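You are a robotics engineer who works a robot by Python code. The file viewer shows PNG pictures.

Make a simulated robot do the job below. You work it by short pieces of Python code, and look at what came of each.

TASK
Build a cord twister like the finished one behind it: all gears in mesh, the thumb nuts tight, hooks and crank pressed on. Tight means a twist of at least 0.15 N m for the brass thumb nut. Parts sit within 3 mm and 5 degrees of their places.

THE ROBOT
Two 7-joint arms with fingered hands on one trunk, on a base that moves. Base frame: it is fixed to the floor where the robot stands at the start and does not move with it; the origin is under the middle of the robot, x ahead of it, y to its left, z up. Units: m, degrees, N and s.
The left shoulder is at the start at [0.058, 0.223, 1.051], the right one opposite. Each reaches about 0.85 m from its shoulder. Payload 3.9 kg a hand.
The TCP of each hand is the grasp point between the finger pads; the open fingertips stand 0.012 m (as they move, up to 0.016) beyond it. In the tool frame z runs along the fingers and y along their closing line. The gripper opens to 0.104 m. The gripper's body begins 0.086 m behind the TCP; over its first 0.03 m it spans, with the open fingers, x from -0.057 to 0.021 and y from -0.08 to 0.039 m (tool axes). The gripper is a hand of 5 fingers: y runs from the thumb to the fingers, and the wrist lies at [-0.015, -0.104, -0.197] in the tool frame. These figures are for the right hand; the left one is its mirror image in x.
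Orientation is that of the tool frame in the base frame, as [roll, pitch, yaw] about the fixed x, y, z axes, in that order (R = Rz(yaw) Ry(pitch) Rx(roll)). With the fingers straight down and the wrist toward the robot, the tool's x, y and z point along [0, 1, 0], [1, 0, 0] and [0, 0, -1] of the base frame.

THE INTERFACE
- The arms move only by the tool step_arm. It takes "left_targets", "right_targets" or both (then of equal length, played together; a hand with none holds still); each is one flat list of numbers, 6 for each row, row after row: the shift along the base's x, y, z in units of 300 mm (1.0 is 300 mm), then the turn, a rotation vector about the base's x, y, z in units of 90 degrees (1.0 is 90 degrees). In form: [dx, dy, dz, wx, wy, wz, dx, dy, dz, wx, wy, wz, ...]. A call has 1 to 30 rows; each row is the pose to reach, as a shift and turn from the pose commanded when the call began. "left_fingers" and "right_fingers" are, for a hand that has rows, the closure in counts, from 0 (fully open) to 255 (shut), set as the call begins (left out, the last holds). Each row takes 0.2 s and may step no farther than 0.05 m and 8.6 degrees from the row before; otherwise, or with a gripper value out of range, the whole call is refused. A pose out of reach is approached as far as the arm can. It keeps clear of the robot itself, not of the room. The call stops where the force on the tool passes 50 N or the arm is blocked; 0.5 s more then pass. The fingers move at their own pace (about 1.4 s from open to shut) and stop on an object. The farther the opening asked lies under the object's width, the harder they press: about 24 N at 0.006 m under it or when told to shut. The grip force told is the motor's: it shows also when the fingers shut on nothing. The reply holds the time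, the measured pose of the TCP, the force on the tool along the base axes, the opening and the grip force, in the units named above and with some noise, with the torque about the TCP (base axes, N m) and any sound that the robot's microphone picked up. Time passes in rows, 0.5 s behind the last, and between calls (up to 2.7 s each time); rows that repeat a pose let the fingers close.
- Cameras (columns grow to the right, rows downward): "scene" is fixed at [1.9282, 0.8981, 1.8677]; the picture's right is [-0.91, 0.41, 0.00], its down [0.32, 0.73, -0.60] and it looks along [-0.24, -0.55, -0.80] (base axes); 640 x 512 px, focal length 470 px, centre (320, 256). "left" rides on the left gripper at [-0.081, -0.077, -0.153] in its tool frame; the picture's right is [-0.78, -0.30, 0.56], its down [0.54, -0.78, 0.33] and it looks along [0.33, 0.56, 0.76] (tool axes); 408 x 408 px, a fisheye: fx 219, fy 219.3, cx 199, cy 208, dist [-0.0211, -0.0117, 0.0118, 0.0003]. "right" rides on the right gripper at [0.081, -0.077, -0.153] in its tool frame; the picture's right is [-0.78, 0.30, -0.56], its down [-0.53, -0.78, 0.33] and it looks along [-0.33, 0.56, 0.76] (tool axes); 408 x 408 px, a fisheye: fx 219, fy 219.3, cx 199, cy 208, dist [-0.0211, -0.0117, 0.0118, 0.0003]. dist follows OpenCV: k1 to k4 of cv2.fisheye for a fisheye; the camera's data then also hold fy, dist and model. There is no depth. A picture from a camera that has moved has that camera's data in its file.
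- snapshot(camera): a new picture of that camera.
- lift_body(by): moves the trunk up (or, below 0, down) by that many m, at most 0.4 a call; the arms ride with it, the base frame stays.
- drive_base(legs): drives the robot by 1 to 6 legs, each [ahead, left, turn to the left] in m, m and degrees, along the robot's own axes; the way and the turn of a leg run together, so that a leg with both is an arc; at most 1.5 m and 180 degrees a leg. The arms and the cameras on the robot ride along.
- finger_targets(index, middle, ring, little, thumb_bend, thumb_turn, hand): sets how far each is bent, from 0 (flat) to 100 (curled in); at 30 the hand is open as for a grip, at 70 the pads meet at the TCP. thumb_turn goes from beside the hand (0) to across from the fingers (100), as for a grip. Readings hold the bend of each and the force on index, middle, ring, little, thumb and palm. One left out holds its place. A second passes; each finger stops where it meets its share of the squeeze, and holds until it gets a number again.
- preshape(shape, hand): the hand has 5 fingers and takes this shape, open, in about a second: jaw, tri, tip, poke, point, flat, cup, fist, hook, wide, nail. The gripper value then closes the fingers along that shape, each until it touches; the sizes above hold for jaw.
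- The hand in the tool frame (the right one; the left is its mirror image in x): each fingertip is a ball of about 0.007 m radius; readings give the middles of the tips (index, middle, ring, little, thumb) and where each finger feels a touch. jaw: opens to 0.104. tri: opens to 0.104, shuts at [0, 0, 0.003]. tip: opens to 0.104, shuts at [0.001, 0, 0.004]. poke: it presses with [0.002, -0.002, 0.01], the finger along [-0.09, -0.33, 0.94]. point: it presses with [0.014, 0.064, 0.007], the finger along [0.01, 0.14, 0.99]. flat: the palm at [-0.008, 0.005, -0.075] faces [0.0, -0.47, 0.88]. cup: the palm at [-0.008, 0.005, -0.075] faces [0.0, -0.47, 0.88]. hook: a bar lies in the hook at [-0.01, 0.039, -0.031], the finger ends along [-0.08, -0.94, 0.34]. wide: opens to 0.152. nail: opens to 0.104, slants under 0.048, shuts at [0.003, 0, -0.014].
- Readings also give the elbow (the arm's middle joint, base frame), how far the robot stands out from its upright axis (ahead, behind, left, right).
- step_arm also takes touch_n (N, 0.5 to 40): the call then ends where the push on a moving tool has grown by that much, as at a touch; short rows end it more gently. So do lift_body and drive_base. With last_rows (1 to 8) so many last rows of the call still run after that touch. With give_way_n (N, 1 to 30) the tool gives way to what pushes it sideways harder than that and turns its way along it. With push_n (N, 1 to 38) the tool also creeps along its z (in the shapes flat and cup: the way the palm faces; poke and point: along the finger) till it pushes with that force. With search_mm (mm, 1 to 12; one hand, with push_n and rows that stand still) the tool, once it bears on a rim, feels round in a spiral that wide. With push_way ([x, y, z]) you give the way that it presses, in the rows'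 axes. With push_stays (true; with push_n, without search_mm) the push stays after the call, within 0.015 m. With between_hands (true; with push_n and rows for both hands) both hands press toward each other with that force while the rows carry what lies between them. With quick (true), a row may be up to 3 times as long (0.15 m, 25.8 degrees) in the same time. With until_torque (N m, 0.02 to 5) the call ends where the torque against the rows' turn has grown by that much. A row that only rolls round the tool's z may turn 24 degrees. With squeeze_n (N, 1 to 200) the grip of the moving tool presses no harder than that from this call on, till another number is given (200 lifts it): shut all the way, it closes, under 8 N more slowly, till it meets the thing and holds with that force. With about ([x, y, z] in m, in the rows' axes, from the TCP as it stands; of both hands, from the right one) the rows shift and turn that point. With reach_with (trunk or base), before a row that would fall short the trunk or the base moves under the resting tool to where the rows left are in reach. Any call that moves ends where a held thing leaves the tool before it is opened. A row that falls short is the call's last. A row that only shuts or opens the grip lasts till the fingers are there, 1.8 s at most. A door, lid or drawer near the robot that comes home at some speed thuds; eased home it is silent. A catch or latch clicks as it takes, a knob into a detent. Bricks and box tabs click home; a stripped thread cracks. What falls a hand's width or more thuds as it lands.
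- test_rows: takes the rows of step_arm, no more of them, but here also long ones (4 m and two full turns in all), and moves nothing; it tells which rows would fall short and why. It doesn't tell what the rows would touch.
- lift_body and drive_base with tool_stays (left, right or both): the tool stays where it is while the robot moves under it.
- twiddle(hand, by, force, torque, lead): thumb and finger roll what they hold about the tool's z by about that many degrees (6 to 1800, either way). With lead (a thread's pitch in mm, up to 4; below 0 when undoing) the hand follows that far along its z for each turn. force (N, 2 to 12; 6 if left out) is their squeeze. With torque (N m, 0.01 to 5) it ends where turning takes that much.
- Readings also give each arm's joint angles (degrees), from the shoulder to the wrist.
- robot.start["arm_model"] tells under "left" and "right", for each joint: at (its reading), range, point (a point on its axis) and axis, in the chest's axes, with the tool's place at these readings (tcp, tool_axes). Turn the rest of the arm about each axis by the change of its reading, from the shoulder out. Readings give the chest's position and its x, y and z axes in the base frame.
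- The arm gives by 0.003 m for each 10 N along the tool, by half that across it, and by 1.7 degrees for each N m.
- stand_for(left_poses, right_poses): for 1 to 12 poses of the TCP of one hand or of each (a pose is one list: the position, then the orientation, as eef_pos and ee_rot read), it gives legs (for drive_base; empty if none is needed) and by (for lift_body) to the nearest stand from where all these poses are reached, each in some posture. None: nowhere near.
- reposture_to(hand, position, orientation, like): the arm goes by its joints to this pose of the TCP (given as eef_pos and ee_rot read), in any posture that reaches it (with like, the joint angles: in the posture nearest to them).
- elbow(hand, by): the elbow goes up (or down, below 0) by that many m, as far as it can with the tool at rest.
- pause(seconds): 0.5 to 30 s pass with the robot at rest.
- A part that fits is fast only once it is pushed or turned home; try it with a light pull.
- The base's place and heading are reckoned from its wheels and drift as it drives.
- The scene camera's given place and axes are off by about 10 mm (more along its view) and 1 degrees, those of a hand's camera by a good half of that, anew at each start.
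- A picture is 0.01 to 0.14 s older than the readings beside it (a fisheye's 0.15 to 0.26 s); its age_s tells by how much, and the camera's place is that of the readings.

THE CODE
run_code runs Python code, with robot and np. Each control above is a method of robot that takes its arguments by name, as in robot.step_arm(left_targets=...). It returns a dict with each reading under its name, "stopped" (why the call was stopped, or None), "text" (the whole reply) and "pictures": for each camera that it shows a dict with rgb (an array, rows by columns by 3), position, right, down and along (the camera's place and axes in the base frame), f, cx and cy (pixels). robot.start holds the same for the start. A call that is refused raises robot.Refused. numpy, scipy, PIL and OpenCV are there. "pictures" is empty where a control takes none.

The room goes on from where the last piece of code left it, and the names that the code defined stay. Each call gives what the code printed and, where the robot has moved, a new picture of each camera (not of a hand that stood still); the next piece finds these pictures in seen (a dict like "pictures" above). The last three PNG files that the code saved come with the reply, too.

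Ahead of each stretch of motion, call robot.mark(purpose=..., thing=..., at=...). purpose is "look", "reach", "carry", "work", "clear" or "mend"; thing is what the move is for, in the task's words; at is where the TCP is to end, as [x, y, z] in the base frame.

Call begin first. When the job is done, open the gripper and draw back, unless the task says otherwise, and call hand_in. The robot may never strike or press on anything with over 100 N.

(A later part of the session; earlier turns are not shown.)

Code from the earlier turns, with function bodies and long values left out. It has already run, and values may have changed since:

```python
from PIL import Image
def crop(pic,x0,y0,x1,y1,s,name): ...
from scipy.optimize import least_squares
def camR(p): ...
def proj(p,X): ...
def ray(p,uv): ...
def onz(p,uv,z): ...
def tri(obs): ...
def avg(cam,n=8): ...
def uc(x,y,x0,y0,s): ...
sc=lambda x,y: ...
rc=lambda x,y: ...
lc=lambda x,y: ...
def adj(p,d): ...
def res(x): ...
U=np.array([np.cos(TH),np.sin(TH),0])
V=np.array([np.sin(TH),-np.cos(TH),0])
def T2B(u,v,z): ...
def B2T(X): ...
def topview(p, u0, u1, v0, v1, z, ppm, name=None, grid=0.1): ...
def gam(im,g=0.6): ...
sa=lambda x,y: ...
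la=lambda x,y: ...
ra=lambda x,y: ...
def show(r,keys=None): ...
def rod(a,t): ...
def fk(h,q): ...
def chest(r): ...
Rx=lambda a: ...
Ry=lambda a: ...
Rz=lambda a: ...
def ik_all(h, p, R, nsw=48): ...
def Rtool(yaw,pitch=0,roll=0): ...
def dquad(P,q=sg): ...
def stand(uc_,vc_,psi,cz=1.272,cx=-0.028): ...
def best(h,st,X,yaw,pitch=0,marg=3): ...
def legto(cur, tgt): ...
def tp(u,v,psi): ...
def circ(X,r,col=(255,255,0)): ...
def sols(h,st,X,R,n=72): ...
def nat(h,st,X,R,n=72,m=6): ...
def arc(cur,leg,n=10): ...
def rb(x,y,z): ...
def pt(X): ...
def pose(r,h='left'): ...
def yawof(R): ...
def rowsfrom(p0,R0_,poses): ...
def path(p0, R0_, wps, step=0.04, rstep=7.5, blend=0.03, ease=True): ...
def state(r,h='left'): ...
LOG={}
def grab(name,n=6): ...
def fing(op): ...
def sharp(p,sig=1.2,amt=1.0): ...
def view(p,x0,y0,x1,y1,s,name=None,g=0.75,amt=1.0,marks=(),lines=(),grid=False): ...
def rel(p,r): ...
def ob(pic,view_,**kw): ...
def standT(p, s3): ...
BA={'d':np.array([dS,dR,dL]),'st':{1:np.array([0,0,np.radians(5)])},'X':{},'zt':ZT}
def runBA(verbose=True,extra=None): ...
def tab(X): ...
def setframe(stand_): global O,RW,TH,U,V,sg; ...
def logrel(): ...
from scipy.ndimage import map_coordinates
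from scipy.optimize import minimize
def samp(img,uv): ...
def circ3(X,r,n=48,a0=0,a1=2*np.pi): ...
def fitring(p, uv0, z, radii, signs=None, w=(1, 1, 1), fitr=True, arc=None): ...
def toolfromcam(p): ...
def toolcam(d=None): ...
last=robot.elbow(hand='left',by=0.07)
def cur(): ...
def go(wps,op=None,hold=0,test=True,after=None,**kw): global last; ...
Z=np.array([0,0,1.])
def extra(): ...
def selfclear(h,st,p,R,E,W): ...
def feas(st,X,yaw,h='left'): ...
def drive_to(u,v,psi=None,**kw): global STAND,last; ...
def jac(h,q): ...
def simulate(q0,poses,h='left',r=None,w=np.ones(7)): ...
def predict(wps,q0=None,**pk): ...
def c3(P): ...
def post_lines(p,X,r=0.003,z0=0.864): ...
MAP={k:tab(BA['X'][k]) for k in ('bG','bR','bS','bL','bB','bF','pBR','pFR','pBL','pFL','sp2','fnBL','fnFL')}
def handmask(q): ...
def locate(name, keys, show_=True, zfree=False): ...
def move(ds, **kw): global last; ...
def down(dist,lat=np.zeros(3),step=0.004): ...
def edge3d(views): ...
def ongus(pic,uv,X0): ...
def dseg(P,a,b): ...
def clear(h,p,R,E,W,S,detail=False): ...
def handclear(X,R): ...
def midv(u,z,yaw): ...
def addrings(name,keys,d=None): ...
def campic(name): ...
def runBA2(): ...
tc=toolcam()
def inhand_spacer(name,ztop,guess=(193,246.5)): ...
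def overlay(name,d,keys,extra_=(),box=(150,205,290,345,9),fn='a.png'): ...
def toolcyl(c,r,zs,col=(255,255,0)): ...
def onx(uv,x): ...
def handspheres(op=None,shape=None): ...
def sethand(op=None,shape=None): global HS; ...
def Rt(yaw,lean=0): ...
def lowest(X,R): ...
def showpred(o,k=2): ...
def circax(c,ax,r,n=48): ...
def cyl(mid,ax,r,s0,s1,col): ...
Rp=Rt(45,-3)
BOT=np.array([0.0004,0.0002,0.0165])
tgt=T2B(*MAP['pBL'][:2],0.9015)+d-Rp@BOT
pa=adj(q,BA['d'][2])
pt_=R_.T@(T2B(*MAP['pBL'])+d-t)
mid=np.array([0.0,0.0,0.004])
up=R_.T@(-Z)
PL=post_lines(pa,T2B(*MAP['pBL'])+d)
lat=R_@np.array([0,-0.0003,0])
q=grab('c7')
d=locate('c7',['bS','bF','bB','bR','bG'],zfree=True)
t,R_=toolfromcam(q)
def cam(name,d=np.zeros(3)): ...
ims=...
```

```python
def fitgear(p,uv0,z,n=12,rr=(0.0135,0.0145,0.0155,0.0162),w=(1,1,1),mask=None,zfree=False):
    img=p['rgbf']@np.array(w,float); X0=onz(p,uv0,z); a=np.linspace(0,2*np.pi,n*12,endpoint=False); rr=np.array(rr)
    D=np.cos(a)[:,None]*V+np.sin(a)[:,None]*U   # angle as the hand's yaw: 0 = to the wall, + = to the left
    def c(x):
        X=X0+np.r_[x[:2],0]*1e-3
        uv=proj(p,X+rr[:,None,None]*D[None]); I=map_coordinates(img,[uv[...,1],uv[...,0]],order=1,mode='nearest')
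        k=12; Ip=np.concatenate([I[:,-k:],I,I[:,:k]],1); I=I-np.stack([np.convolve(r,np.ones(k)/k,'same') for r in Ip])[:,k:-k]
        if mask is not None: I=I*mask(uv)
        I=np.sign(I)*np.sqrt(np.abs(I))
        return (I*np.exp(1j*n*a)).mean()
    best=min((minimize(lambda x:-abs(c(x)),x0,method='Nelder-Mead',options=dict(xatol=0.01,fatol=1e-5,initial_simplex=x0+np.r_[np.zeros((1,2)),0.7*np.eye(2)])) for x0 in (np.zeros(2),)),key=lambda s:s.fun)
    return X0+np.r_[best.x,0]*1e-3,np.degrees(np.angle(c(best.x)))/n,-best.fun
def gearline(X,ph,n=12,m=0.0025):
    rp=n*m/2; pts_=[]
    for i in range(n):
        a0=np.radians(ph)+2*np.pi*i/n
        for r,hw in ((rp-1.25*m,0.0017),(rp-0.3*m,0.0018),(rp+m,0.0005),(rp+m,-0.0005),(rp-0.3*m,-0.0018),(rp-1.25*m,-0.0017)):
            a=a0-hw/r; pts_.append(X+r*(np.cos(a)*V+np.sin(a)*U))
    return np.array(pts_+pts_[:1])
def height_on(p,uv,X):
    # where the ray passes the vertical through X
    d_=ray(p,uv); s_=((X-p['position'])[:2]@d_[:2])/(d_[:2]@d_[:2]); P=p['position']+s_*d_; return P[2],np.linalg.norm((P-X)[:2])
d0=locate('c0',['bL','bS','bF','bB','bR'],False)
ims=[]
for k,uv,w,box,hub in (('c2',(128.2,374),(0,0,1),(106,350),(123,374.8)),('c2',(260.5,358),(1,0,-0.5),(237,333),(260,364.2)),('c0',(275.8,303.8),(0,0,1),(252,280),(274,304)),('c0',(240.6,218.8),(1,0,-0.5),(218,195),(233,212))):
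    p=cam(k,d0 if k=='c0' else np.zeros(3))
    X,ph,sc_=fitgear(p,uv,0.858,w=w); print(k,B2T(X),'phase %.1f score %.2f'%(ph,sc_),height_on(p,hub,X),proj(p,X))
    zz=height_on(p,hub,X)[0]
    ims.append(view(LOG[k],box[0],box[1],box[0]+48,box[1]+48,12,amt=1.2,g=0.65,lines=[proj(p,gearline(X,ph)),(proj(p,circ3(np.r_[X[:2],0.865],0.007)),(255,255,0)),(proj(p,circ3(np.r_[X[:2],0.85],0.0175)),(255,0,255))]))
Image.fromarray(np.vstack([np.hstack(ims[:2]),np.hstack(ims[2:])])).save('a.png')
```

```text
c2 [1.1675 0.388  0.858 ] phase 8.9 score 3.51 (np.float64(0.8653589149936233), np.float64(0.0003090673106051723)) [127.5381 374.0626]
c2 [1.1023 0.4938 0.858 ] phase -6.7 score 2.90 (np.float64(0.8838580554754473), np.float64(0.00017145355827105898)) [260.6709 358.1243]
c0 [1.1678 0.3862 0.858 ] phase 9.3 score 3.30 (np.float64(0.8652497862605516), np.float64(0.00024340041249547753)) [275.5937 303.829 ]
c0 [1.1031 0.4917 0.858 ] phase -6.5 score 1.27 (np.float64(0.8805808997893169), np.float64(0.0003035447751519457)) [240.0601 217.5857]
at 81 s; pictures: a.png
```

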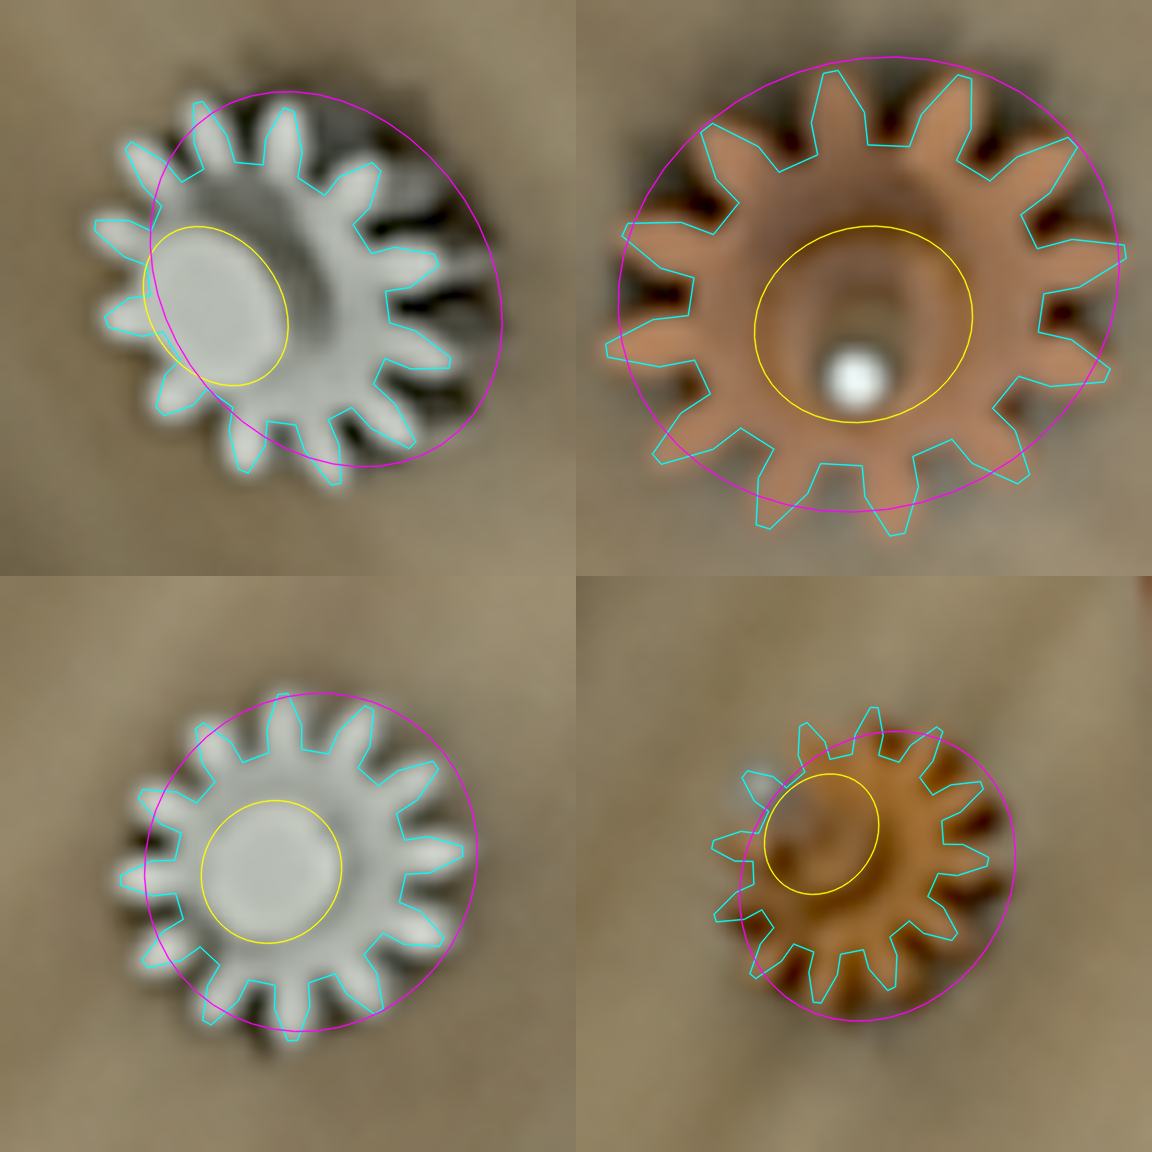

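```python
t,R=cur(); robot.mark(purpose='clear',thing='spacer on the rear left post',at=list(t+Z*0.045))
move([np.zeros(3)],op=0.026); sethand(0.026)
MAP['gw']=np.array([1.1678,0.3862,0.858]); MAP['g3']=np.array([1.1028,0.4922,0.858])
t,R=cur(); Rg=Rt(-85); c=T2B(*MAP['gw'][:2],0)-Rg@[0.0003,0.0005,0]
wp=[(t+Z*0.045,R),(T2B(1.02,0.485,0.945),Rt(20)),(T2B(1.13,0.45,0.95),Rt(-35)),(c+Z*0.92+V*0.01,Rt(-78)),(c+Z*0.89,Rg)]
o=predict(wp,blend=0.02); showpred(o,3)
robot.mark(purpose='reach',thing='white gear',at=list(c+Z*0.869))
go(wp,blend=0.02)
q=grab('d0'); pa=adj(q,BA['d'][2]); X,ph,sc_=fitgear(pa,proj(pa,T2B(*MAP['gw'])),0.858,w=(0,0,1)); print(B2T(X),ph,sc_)
view(q,160,200,270,310,10,'a.png',lines=[proj(pa,gearline(X,ph)),(proj(pa,circ3(np.r_[X[:2],0.8653],0.007)),(255,255,0))])
```

```text
t 82.2 stopped None | tcp [0.9456 0.4981 0.881 ] yaw 44.8 tilt 3.00 elbow [1.141 0.326 1.236] q [80.8, 51.0, -113.1, 89.5, 50.7, -80.7, 134.1] clear sign 42 wall 19 chest z 1.2769
   F(u,v,z) [ 0.1  0.1 -0.4] M [-0.05, 0.0, 0.01] open 0.0237 grip 0.0 ff [0.0, 0.0, 0.0, 0.1, 0.0, 0.1] bend [60.0, 60.0, 95.0, 97.0, 61.0, 100.0]
    ["left joints allow a turn about the tool's z of: [90.0, -80.0]", 'left_mean force: [-0.19, -0.06, 0.09]']
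   cam tcp [0.9468 0.5001 0.881 ] dz read 0.1
pred: min sign 28 wall 13 maxerr 0.0001 end q [ 103.  103. -135.   90.  132.  -47.  -89.] elbow [1.361 0.151 1.25 ] end sign 142
   [  83   52 -113   91   52  -82  133] [1.15 0.33 1.24] [50. 13.] 0.0000
   [  89   67 -116  105   45  -76  115] [1.22 0.3  1.27] [42. 18.] 0.0001
   [  92   83 -118  112   39  -60   91] [1.3  0.24 1.27] [34. 31.] 0.0000
   [  92   96 -117  112   47  -41   57] [1.34 0.18 1.27] [44. 43.] 0.0000
   [  88  104 -113  106   83  -29    1] [1.36 0.15 1.27] [30. 57.] 0.0000
   [  95  106 -120   99  115  -36  -51] [1.37 0.13 1.26] [79. 77.] 0.0000
   [ 102  104 -131   92  129  -48  -84] [1.36 0.14 1.25] [137. 105.] 0.0000
   [ 103  103 -135   90  132  -47  -89] [1.36 0.15 1.25] [142. 110.] 0.0000
t 87.3 stopped None | tcp [1.1671 0.3834 0.8907] yaw -84.9 tilt 0.30 elbow [1.36  0.151 1.257] q [98.5, 102.6, -131.4, 91.1, 132.9, -46.2, -89.3] clear sign 140 wall 113 chest z 1.2767
   F(u,v,z) [-0.3  0.8  0.1] M [-0.01, -0.02, 0.0] open 0.0237 grip 0.1 ff [0.1, 0.1, 0.0, 0.1, 0.0, 0.0] bend [60.0, 60.0, 95.0, 96.0, 61.0, 100.0]
    ["left joints allow a turn about the tool's z of: [130.0, -30.0]"]
   cam tcp [1.1679 0.3841 0.8912] yaw -84.8 z axis [ 0.0012  0.0002 -1.    ]
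[1.1664 0.3904 0.858 ] 10.873487102626697 1.9758340971877342
at 87 s; pictures: scene, left, a.png
```

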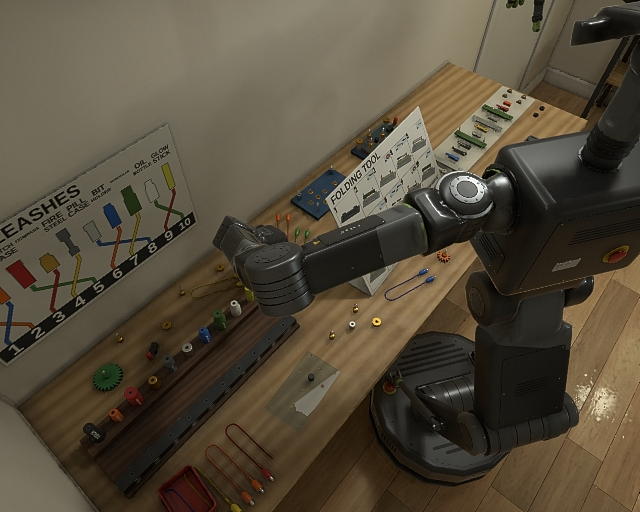

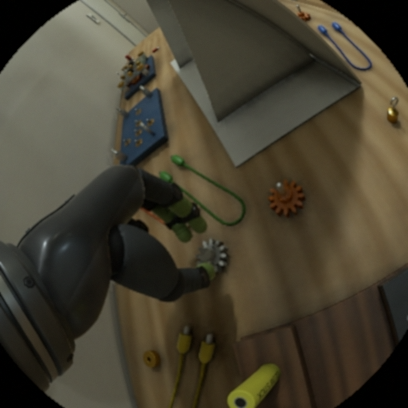

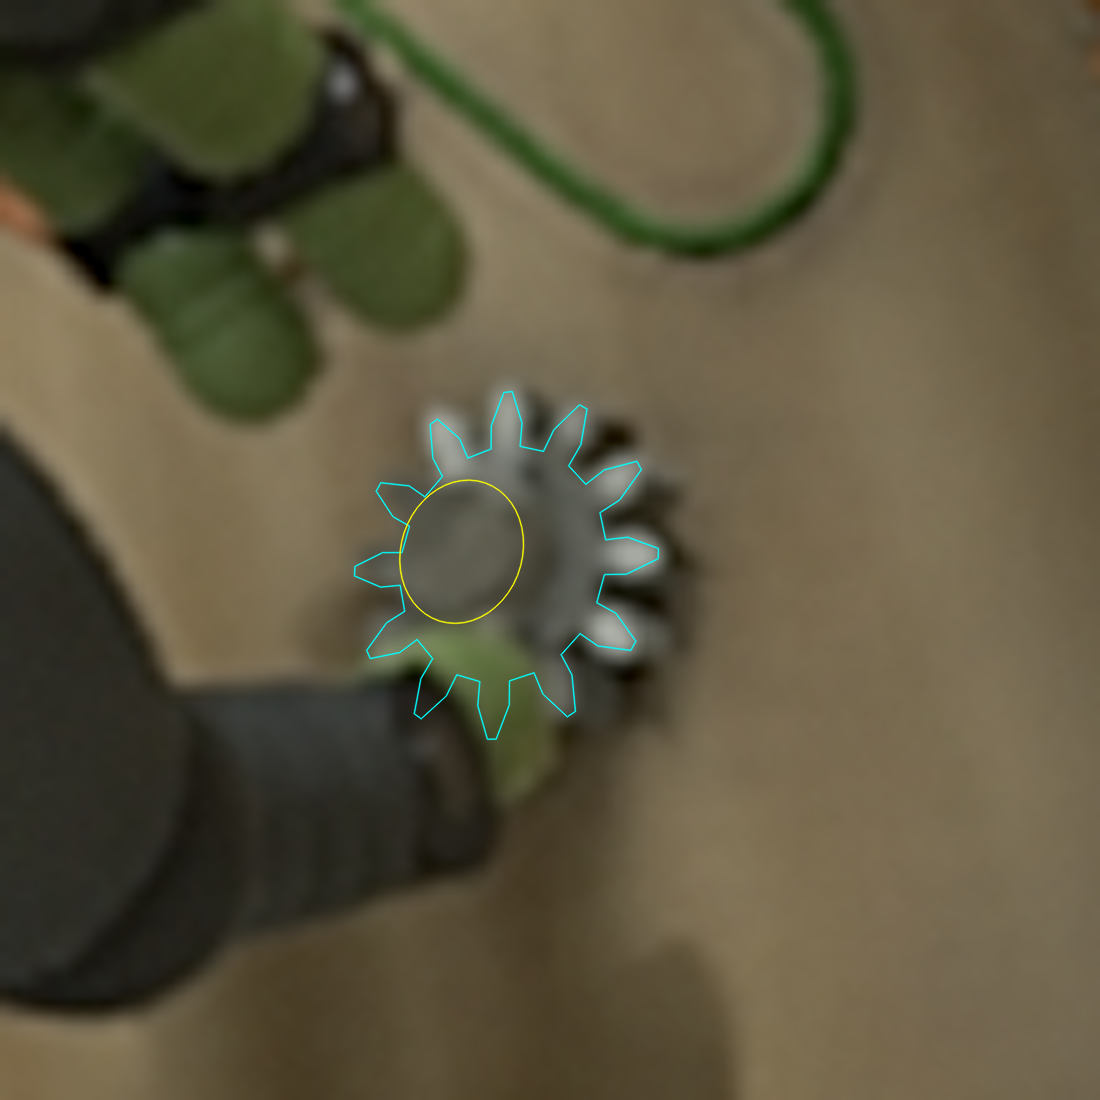

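```python
CEN=np.array([0.0002,0.0005,0])
t,R=cur(); lat=X-(t+R@CEN); lat[2]=0; print(lat)
move([lat*0.7-Z*0.005,lat-Z*0.011,lat-Z*0.015,lat-Z*0.018,lat-Z*0.021,lat-Z*0.024,lat-Z*0.026],touch_n=2.0)
q=grab('d1'); pa=adj(q,BA['d'][2]); t,R=toolfromcam(q)
def toolpic(name): c=dict(tc); c['rgbf']=LOG[name]['rgbf']; c['rgb']=LOG[name]['rgb']; return c
view(q,160,205,250,295,12,'a.png',g=0.65,lines=toolcyl([0,0],0.007,[0.004])+toolcyl([0,0],0.0175,[0.0113]))
```

```text
[ 0.0011 -0.006   0.    ]
t 89.5 stopped stopped in row 7 (left hand): the force on the tool changed by as much as was asked; the commanded pose now lies on the row's line, as far along as the tool got | tcp [1.168  0.3902 0.8704] yaw -84.9 tilt 0.30 elbow [1.35  0.175 1.26 ] q [96.3, 97.4, -136.2, 86.8, 142.8, -42.2, -97.5] clear sign 141 wall 106 chest z 1.28
   F(u,v,z) [ 0.7 -0.4  0.3] M [0.0, 0.0, -0.02] open 0.025 grip 0.2 ff [0.0, 0.0, 0.0, 0.0, 0.1, 0.1] bend [60.0, 60.0, 95.0, 96.0, 61.0, 100.0]
    ["left joints allow a turn about the tool's z of: [120.0, -40.0]", "stopped in row 7 (left hand): the force on the tool changed by as much as was asked; the commanded pose now lies on the row's line, as far along as the tool got"]
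   cam tcp [1.1669 0.3898 0.8686] dz read -20.3
at 89 s; pictures: scene, left, a.png
```

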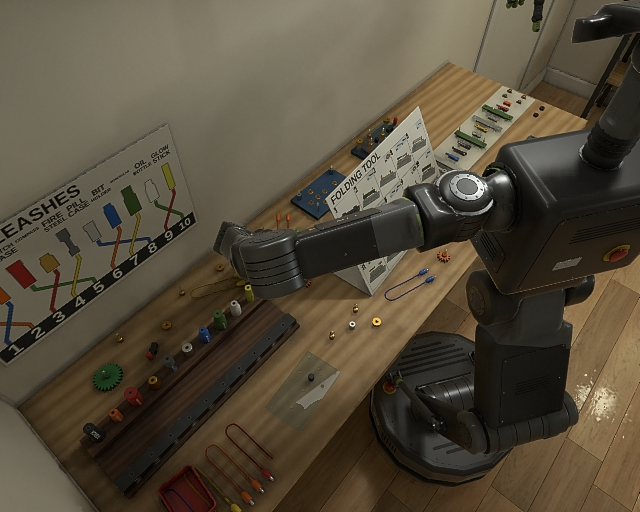

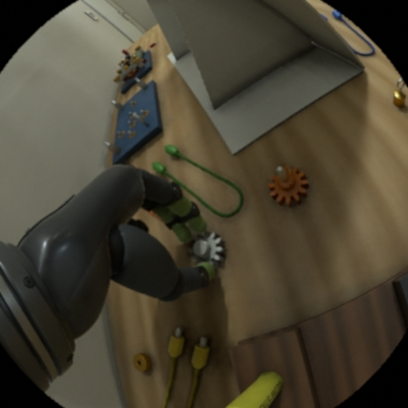

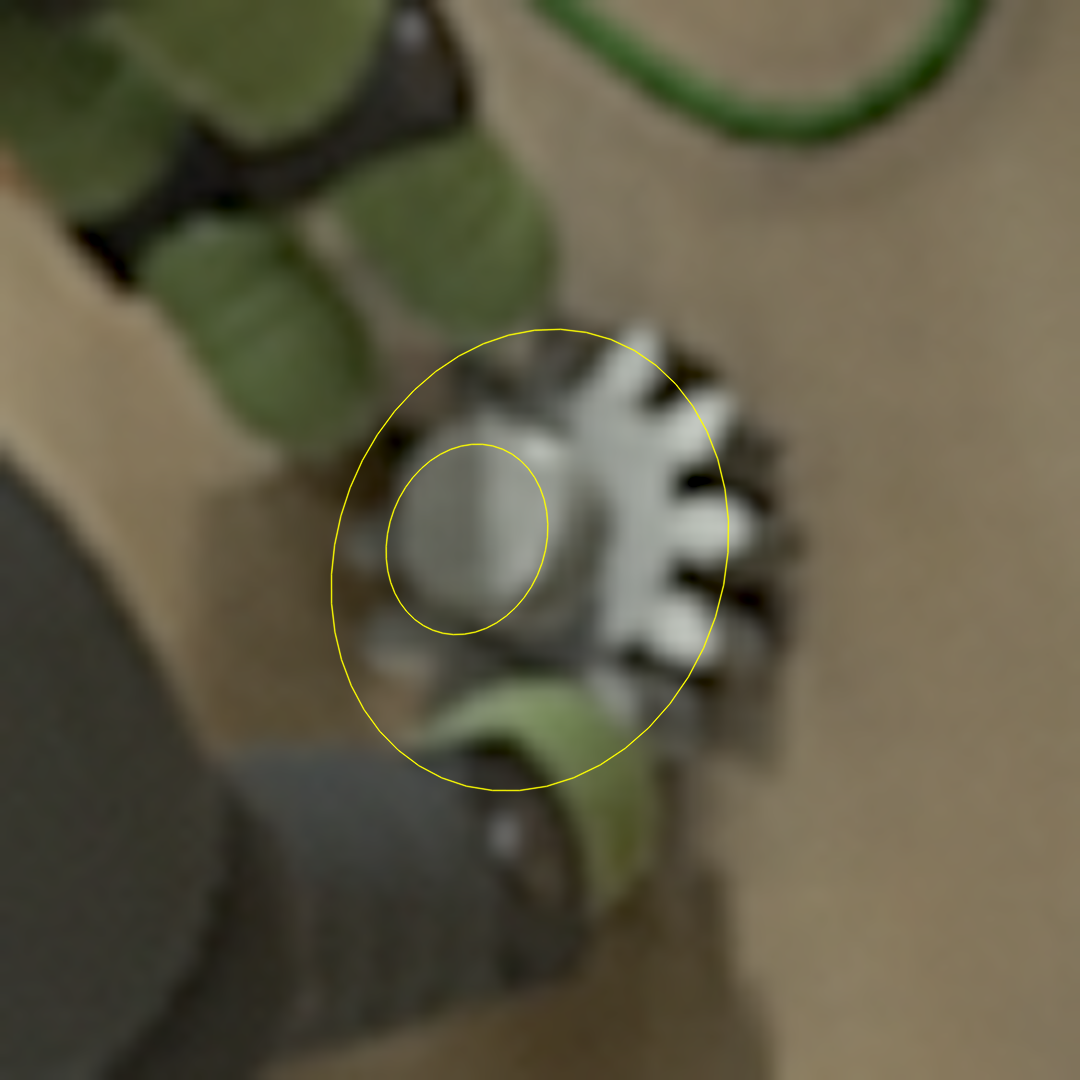

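```python
p=cam('c0',d0); X4,ph4,s4=fitgear(p,(345.5,331),0.858,w=(1,-0.5,-0.5)); MAP['g4']=B2T(X4); print(MAP['g4'],ph4,s4)
for k,uvw,uv4 in (('d0',(210,256),(286.5,196.5)),('d1',(205.5,249.5),(289,186))):
    pa=adj(LOG[k],BA['d'][2]); t,R=toolfromcam(LOG[k])
    Xw,phw,sw=fitgear(pa,uvw,0.858,w=(0,0,1)); X4,ph4,s4=fitgear(pa,uv4,0.858,w=(1,-0.5,-0.5)); print(k,B2T(Xw),phw,sw,B2T(X4),ph4,s4)
    obs=[(T2B(*MAP['gw']),proj(pa,Xw)),(T2B(*MAP['g4']),proj(pa,X4))]
    s=least_squares(lambda d:np.concatenate([proj(pa,X+d)-uv for X,uv in obs]),np.zeros(3),x_scale=1e-3); print(s.x@U,s.x@V,s.x[2],s.fun,'gear face in tool',R.T@(T2B(*MAP['gw'])+s.x-t))
view(LOG['d1'],170,150,330,290,8,'a.png',g=0.65,lines=[proj(pa,gearline(Xw,phw)),proj(pa,gearline(X4,ph4))])
```

```text
[1.1483 0.2969 0.858 ] 4.9217302964906695 1.439736968923813
d0 [1.1664 0.3904 0.858 ] 10.869617421932311 1.97576867851073 [1.1466 0.3003 0.858 ] 4.955933291968685 1.5125741537095527
-0.0008841786322330256 0.0034236200222324334 0.0015744004914937976 [-0.0303 -0.0412  0.0303  0.0361] gear face in tool [0.0053 0.0015 0.0316]
d1 [1.1671 0.3876 0.858 ] 12.941947512740276 1.6585267703971986 [1.1512 0.2965 0.858 ] -8.022188310323275 0.864525223661033
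0.0018164131189317711 -2.8575840398259718e-05 0.0011921885016204802 [ 1.2666  1.686  -1.2633 -1.475 ] gear face in tool [-0.0034 -0.003   0.0095]
at 89 s; pictures: a.png
```

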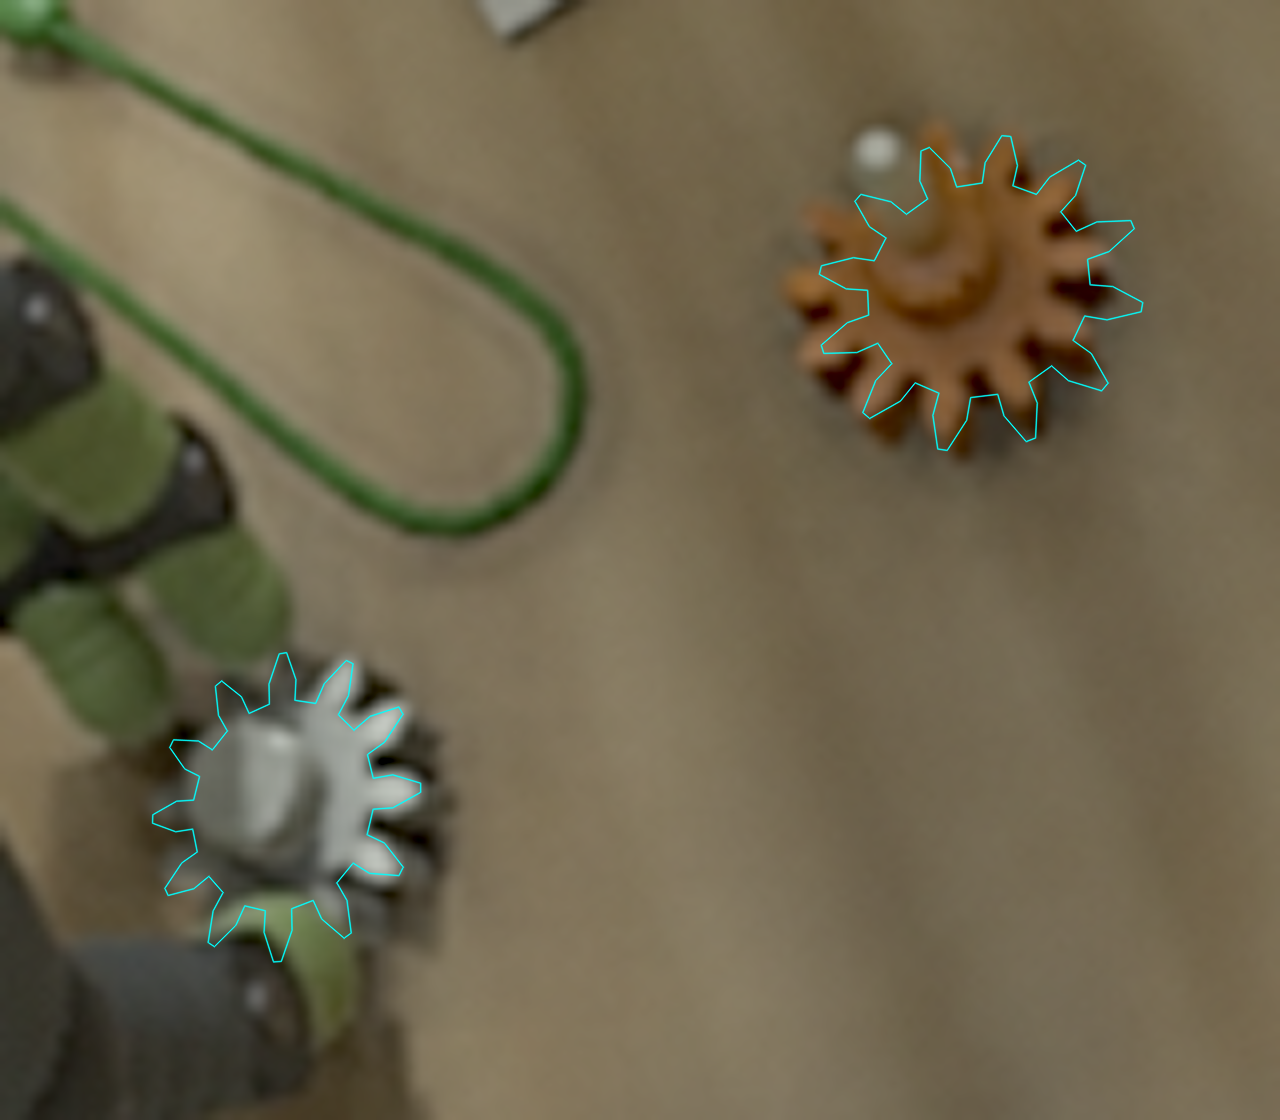

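```python
_fg=fitgear
def fitgear(p,uv0,z,wide=2.0,**kw):
    return max((_fg(p,np.array(uv0)+np.array(o)*wide,z,**kw) for o in ((0,0),(1,0),(-1,0),(0,1),(0,-1))),key=lambda r:r[2])
X4,ph4,s4=fitgear(pa,(287,185),0.858,w=(1,-0.5,-0.5)); print(B2T(X4),ph4,s4,'in tool',R.T@(Xw-t))
t,R=cur(); lat=R@np.array([-0.0018,0,0]); lat[2]=0
move([lat])
move([np.zeros(3)],left_fingers=255,squeeze_n=5); print(last['left_fingertips'])
q=grab('d2'); view(q,160,205,250,295,12,'a.png',g=0.65,lines=toolcyl([0,0],0.007,[0.004])+toolcyl([0,0],0.0175,[0.0113]))
```

```text
[1.1475 0.2989 0.858 ] 4.886025099377945 1.6790520592686848 in tool [-0.0022 -0.0004  0.0106]
t 90.6 stopped None | tcp [1.1673 0.3881 0.8683] yaw -84.9 tilt 0.30 elbow [1.349 0.175 1.258] q [96.1, 97.6, -136.3, 87.1, 142.8, -41.8, -97.7] clear sign 139 wall 108 chest z 1.2801
   F(u,v,z) [0.8 0.6 1.8] M [0.02, -0.02, -0.01] open 0.0252 grip 0.0 ff [0.3, 0.1, 0.1, 0.0, 1.6, 0.0] bend [60.0, 60.0, 95.0, 96.0, 61.0, 100.0]
    ["left joints allow a turn about the tool's z of: [130.0, -40.0]", 'left_touch: [-, -, -, -, [-0.0023, -0.0171, 0.0087]]']
   cam tcp [1.168  0.3872 0.867 ] dz read -2.1
t 91.3 stopped None | tcp [1.1672 0.3882 0.8686] yaw -84.9 tilt 0.30 elbow [1.349 0.175 1.258] q [96.1, 97.6, -136.3, 87.1, 142.7, -41.9, -97.6] clear sign 139 wall 108 chest z 1.2801
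   F(u,v,z) [0.9 1.  3.9] M [0.01, -0.02, 0.0] open 0.0213 grip 5.4 ff [0.8, 1.2, 0.0, 0.1, 2.6, 0.0] bend [62.0, 63.0, 96.0, 96.0, 62.0, 100.0]
    ["left joints allow a turn about the tool's z of: [130.0, -40.0]", 'left_mean force: [-0.04, -0.04, 2.35]', 'left_touch: [[-0.0071, 0.0151, 0.0086], [0.0086, 0.0127, 0.009], -, -, [-0.0014, -0.0169, 0.0088]]']
   cam tcp [1.1678 0.3874 0.8673] dz read 0.3
[[-0.0098, 0.0176, 0.0043], [0.0086, 0.0157, 0.0037], [0.0249, -0.0071, -0.056], [0.0366, -0.0091, -0.0617], [-0.0003, -0.0178, 0.0028]]
at 91 s; pictures: scene, left, a.png
```

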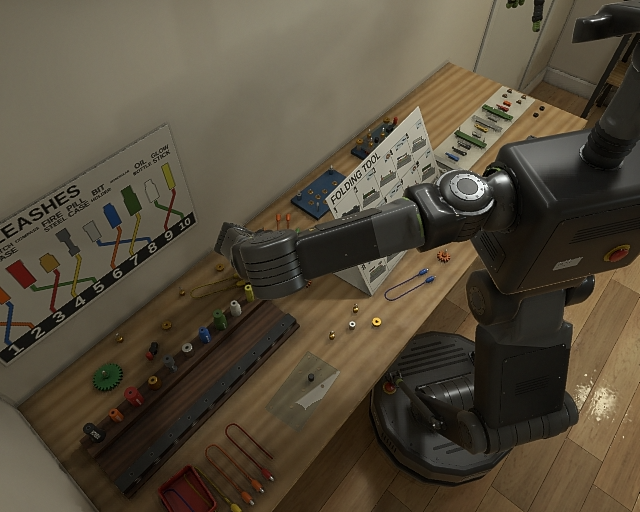

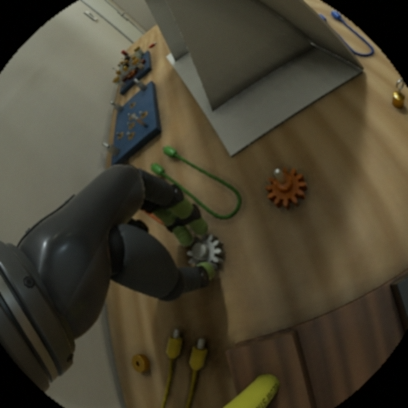

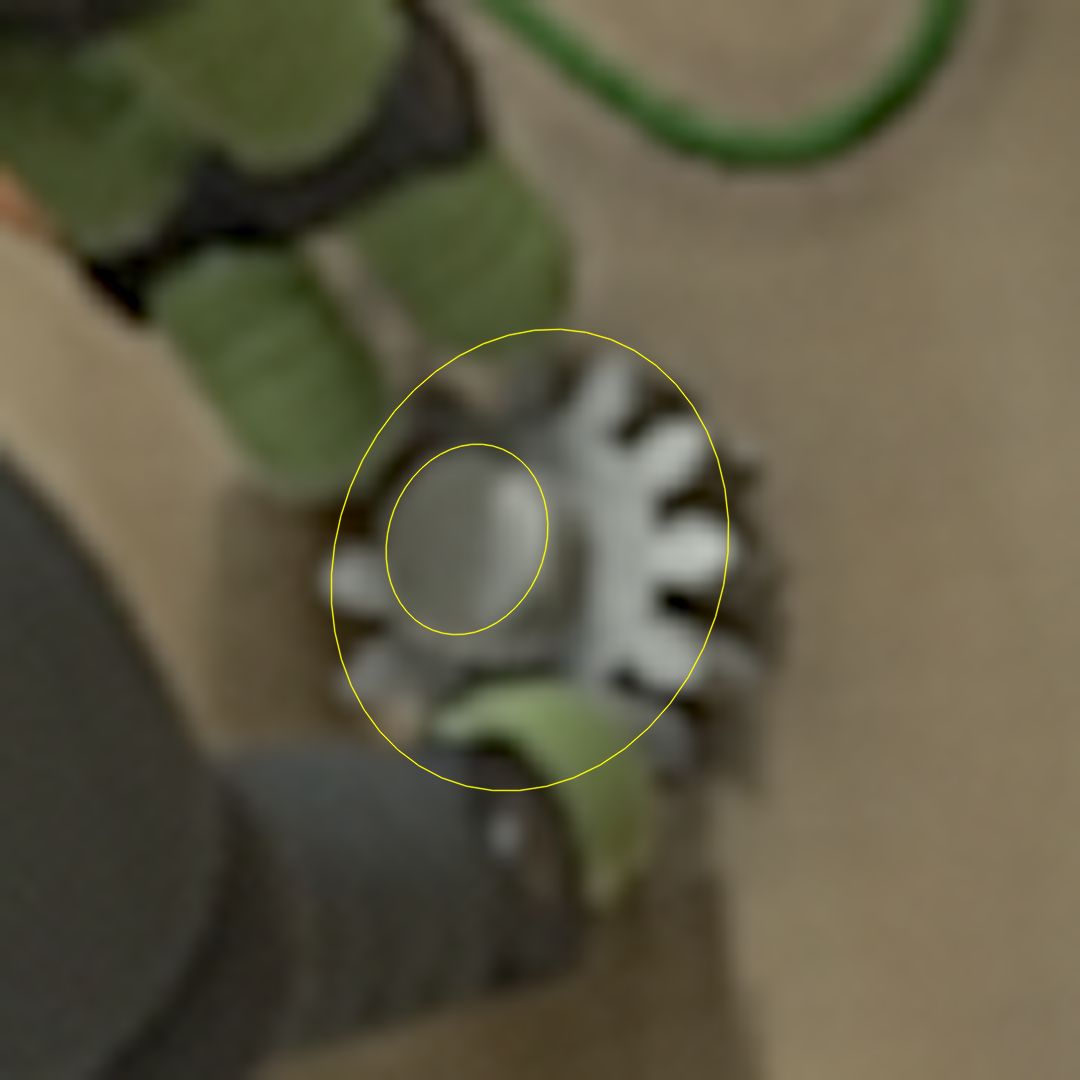

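```python
move([Z*0.0015]*4,left_fingers=255,squeeze_n=5); print(last['left_fingertips'])
q=grab('d3'); view(q,160,205,250,295,12,'a.png',g=0.65,lines=toolcyl([0,0],0.007,[0.003])+toolcyl([0,0],0.0175,[0.0103]))
```

```text
t 92.4 stopped None | tcp [1.166  0.3883 0.8699] yaw -84.9 tilt 0.32 elbow [1.35  0.174 1.263] q [91.8, 97.3, -132.5, 87.5, 143.7, -41.5, -98.1] clear sign 138 wall 108 chest z 1.2796
   F(u,v,z) [-0.1  0.7  2. ] M [0.0, 0.0, 0.01] open 0.0212 grip 5.5 ff [0.4, 3.1, 0.0, 0.0, 3.0, 0.0] bend [64.0, 64.0, 100.0, 100.0, 62.0, 100.0]
    ["left joints allow a turn about the tool's z of: [130.0, -40.0]", 'left_mean force: [0.19, 0.01, 1.97]', 'left_touch: [[-0.0082, 0.015, 0.0099], [0.0091, 0.0136, 0.0093], -, -, [0.002, -0.0172, 0.011]]']
   cam tcp [1.1673 0.3863 0.8683] dz read 1.3
[[-0.0071, 0.016, 0.0028], [0.0086, 0.0153, 0.0041], [0.0251, -0.0063, -0.0641], [0.0367, -0.0058, -0.0693], [-0.001, -0.0166, 0.002]]
at 92 s; pictures: scene, a.png
```

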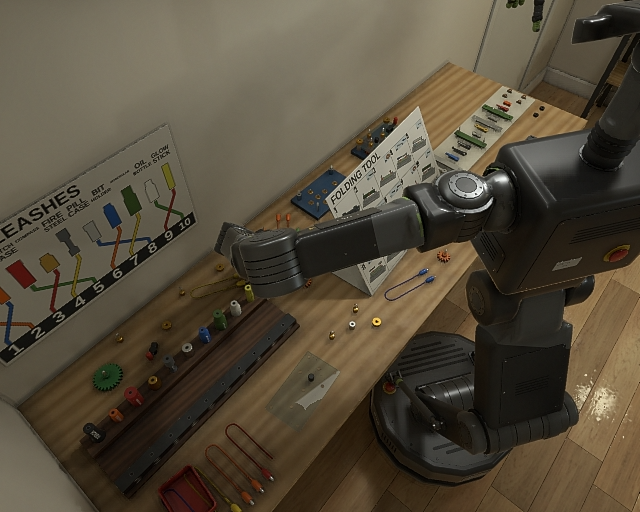

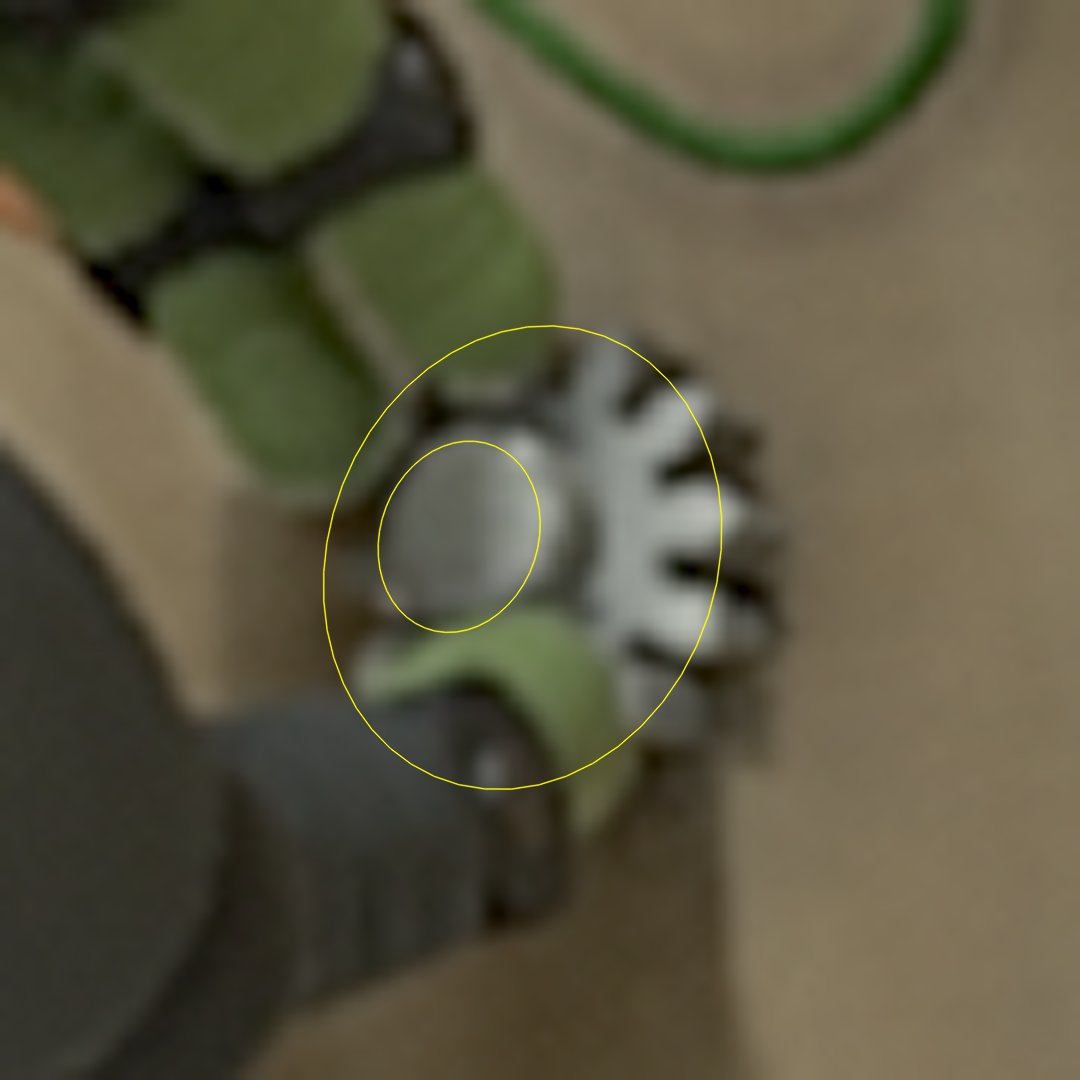

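```python
move([Z*0.0008]*5,left_fingers=255,squeeze_n=6); print(last['left_fingertips'])
q=grab('d4'); view(q,160,205,250,295,12,'a.png',g=0.65,lines=toolcyl([0,0],0.007,[0.0037])+toolcyl([0,0],0.0175,[0.011]))
```

```text
t 93.5 stopped None | tcp [1.1659 0.3888 0.8709] yaw -84.9 tilt 0.30 elbow [1.35  0.174 1.263] q [91.9, 97.4, -132.4, 87.3, 143.6, -41.7, -98.0] clear sign 138 wall 108 chest z 1.2796
   F(u,v,z) [ 0.1  0.7 -0.1] M [0.04, -0.03, 0.0] open 0.0192 grip 5.9 ff [0.6, 2.7, 0.0, 0.1, 3.3, 0.0] bend [64.0, 63.0, 100.0, 100.0, 63.0, 100.0]
    ["left joints allow a turn about the tool's z of: [130.0, -40.0]", 'left_mean force: [0.16, 0.31, -0.43]', 'left_touch: [[-0.0072, 0.0168, 0.0113], [0.01, 0.0137, 0.0109], -, -, [0.0029, -0.0146, 0.0114]]']
   cam tcp [1.1669 0.3883 0.8702] dz read 1.0
[[-0.0071, 0.016, 0.0028], [0.0086, 0.0153, 0.0041], [0.0244, -0.0041, -0.0645], [0.037, -0.0067, -0.0696], [-0.0005, -0.015, 0.0033]]
at 94 s; pictures: scene, a.png
```

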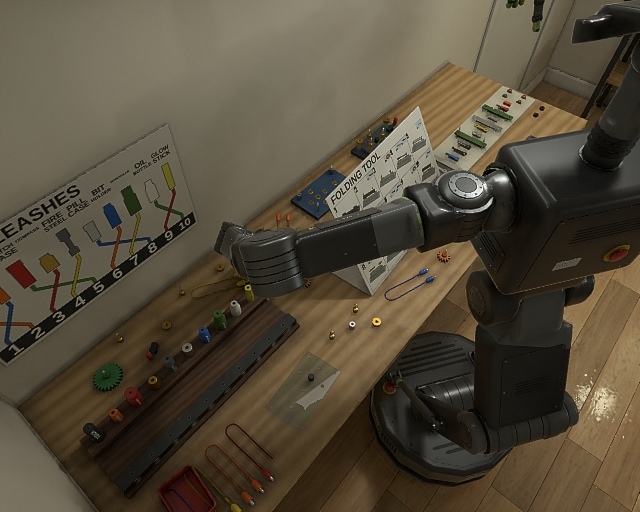

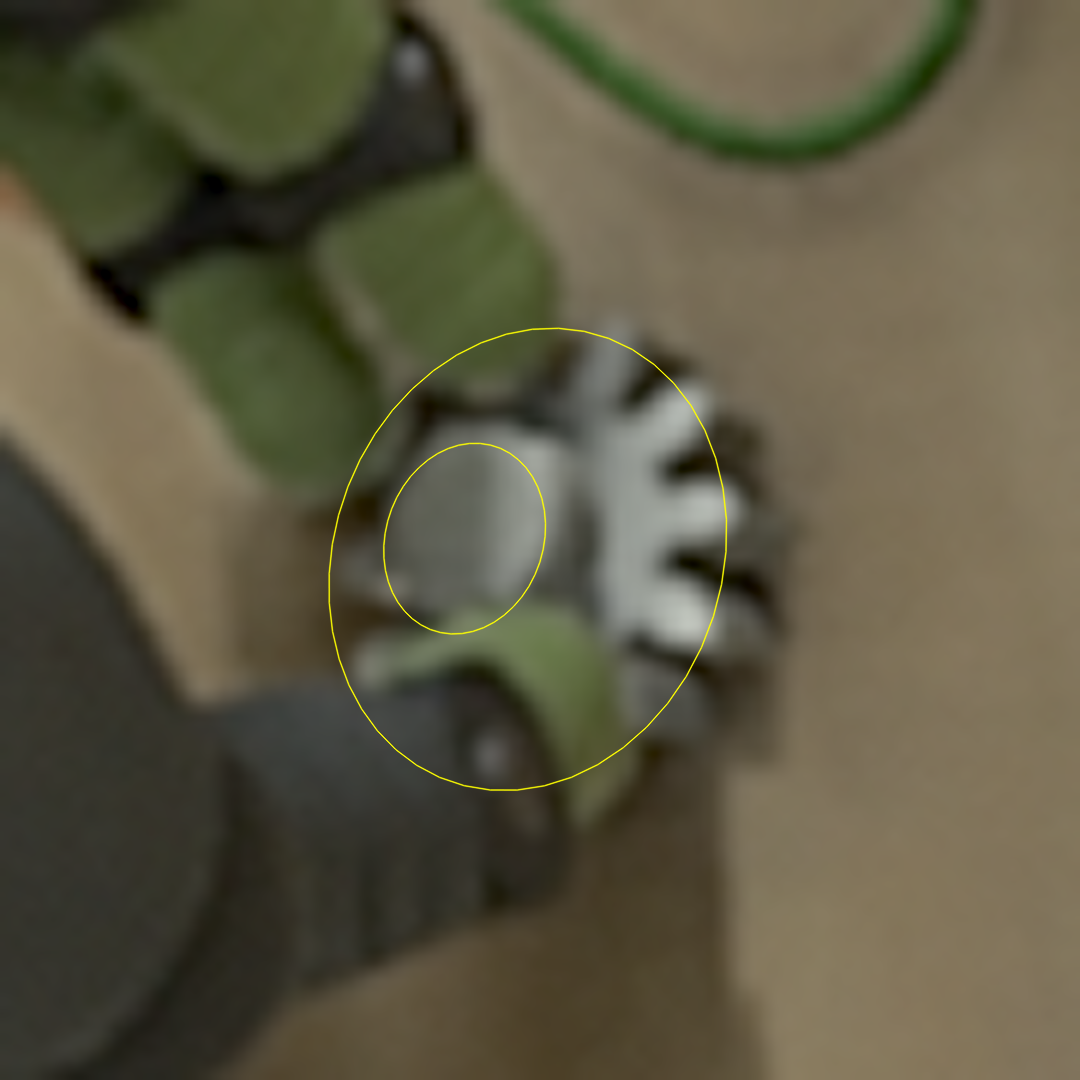

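```python
t,R=cur(); robot.mark(purpose='mend',thing='white gear (grip anew with the nail pinch)',at=list(t+Z*0.02))
move([np.zeros(3)],op=0.034)
move([Z*0.02])
last=robot.preshape(shape='nail',hand='left'); print(last['left_fingertips'],last['left_bend'])
move([np.zeros(3)],op=0.024); print(last['left_fingertips'])
q=grab('d5'); view(q,120,170,270,320,8,'a.png',g=0.65,marks=[proj(tc,x) for x in q['tips']])
```

```text
t 94.8 stopped None | tcp [1.1659 0.3888 0.871 ] yaw -84.9 tilt 0.30 elbow [1.35  0.174 1.263] q [91.9, 97.4, -132.4, 87.3, 143.6, -41.7, -98.0] clear sign 138 wall 108 chest z 1.2796
   F(u,v,z) [-0.8  0.2  0.9] M [0.0, 0.01, 0.01] open 0.035 grip 0.1 ff [0.0, 0.1, 0.0, 0.0, 0.0, 0.1] bend [57.0, 57.0, 95.0, 96.0, 55.0, 100.0]
    ["left joints allow a turn about the tool's z of: [130.0, -40.0]", 'left_mean force: [-0.01, 0.0, -0.16]']
   cam tcp [1.1669 0.3883 0.8703] dz read 0.1
t 95.5 stopped None | tcp [1.1664 0.3864 0.8909] yaw -84.9 tilt 0.30 elbow [1.355 0.16  1.266] q [91.2, 100.3, -127.0, 89.9, 137.6, -44.4, -92.4] clear sign 140 wall 110 chest z 1.2797
   F(u,v,z) [ 0.5 -0.5  0. ] M [0.02, -0.04, -0.02] open 0.035 grip 0.1 ff [0.0, 0.0, 0.0, 0.0, 0.0, 0.1] bend [57.0, 57.0, 95.0, 96.0, 55.0, 100.0]
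    ["left joints allow a turn about the tool's z of: [130.0, -30.0]"]
   cam tcp [1.1673 0.387  0.8895] dz read 19.9
[[-0.0001, 0.0582, 0.0028], [0.0086, -0.004, -0.0447], [0.0249, -0.0082, -0.0551], [0.0357, -0.0081, -0.0613], [-0.0003, -0.0576, 0.0015]] [31.0, 91.0, 95.0, 96.0, 31.0, 97.0]
t 98.6 stopped None | tcp [1.1668 0.3889 0.8905] yaw -84.9 tilt 0.30 elbow [1.356 0.163 1.266] q [91.3, 100.2, -127.1, 89.9, 137.7, -44.4, -92.5] clear sign 142 wall 107 chest z 1.2792
   F(u,v,z) [-0.7 -0.5  0.1] M [-0.01, -0.02, -0.03] open 0.0243 grip 0.0 ff [0.0, 0.0, 0.0, 0.1, 0.1, 0.0] bend [72.0, 93.0, 95.0, 96.0, 50.0, 100.0]
    ["left joints allow a turn about the tool's z of: [130.0, -30.0]", 'left_mean force: [-0.12, -0.02, 0.05]']
   cam tcp [1.1683 0.3869 0.8892] dz read 0.0
[[-0.0034, 0.0197, -0.0141], [0.0094, -0.004, -0.0476], [0.0258, -0.0068, -0.0549], [0.0357, -0.0081, -0.0613], [-0.0018, -0.0205, -0.0154]]
at 99 s; pictures: scene, left, a.png
```

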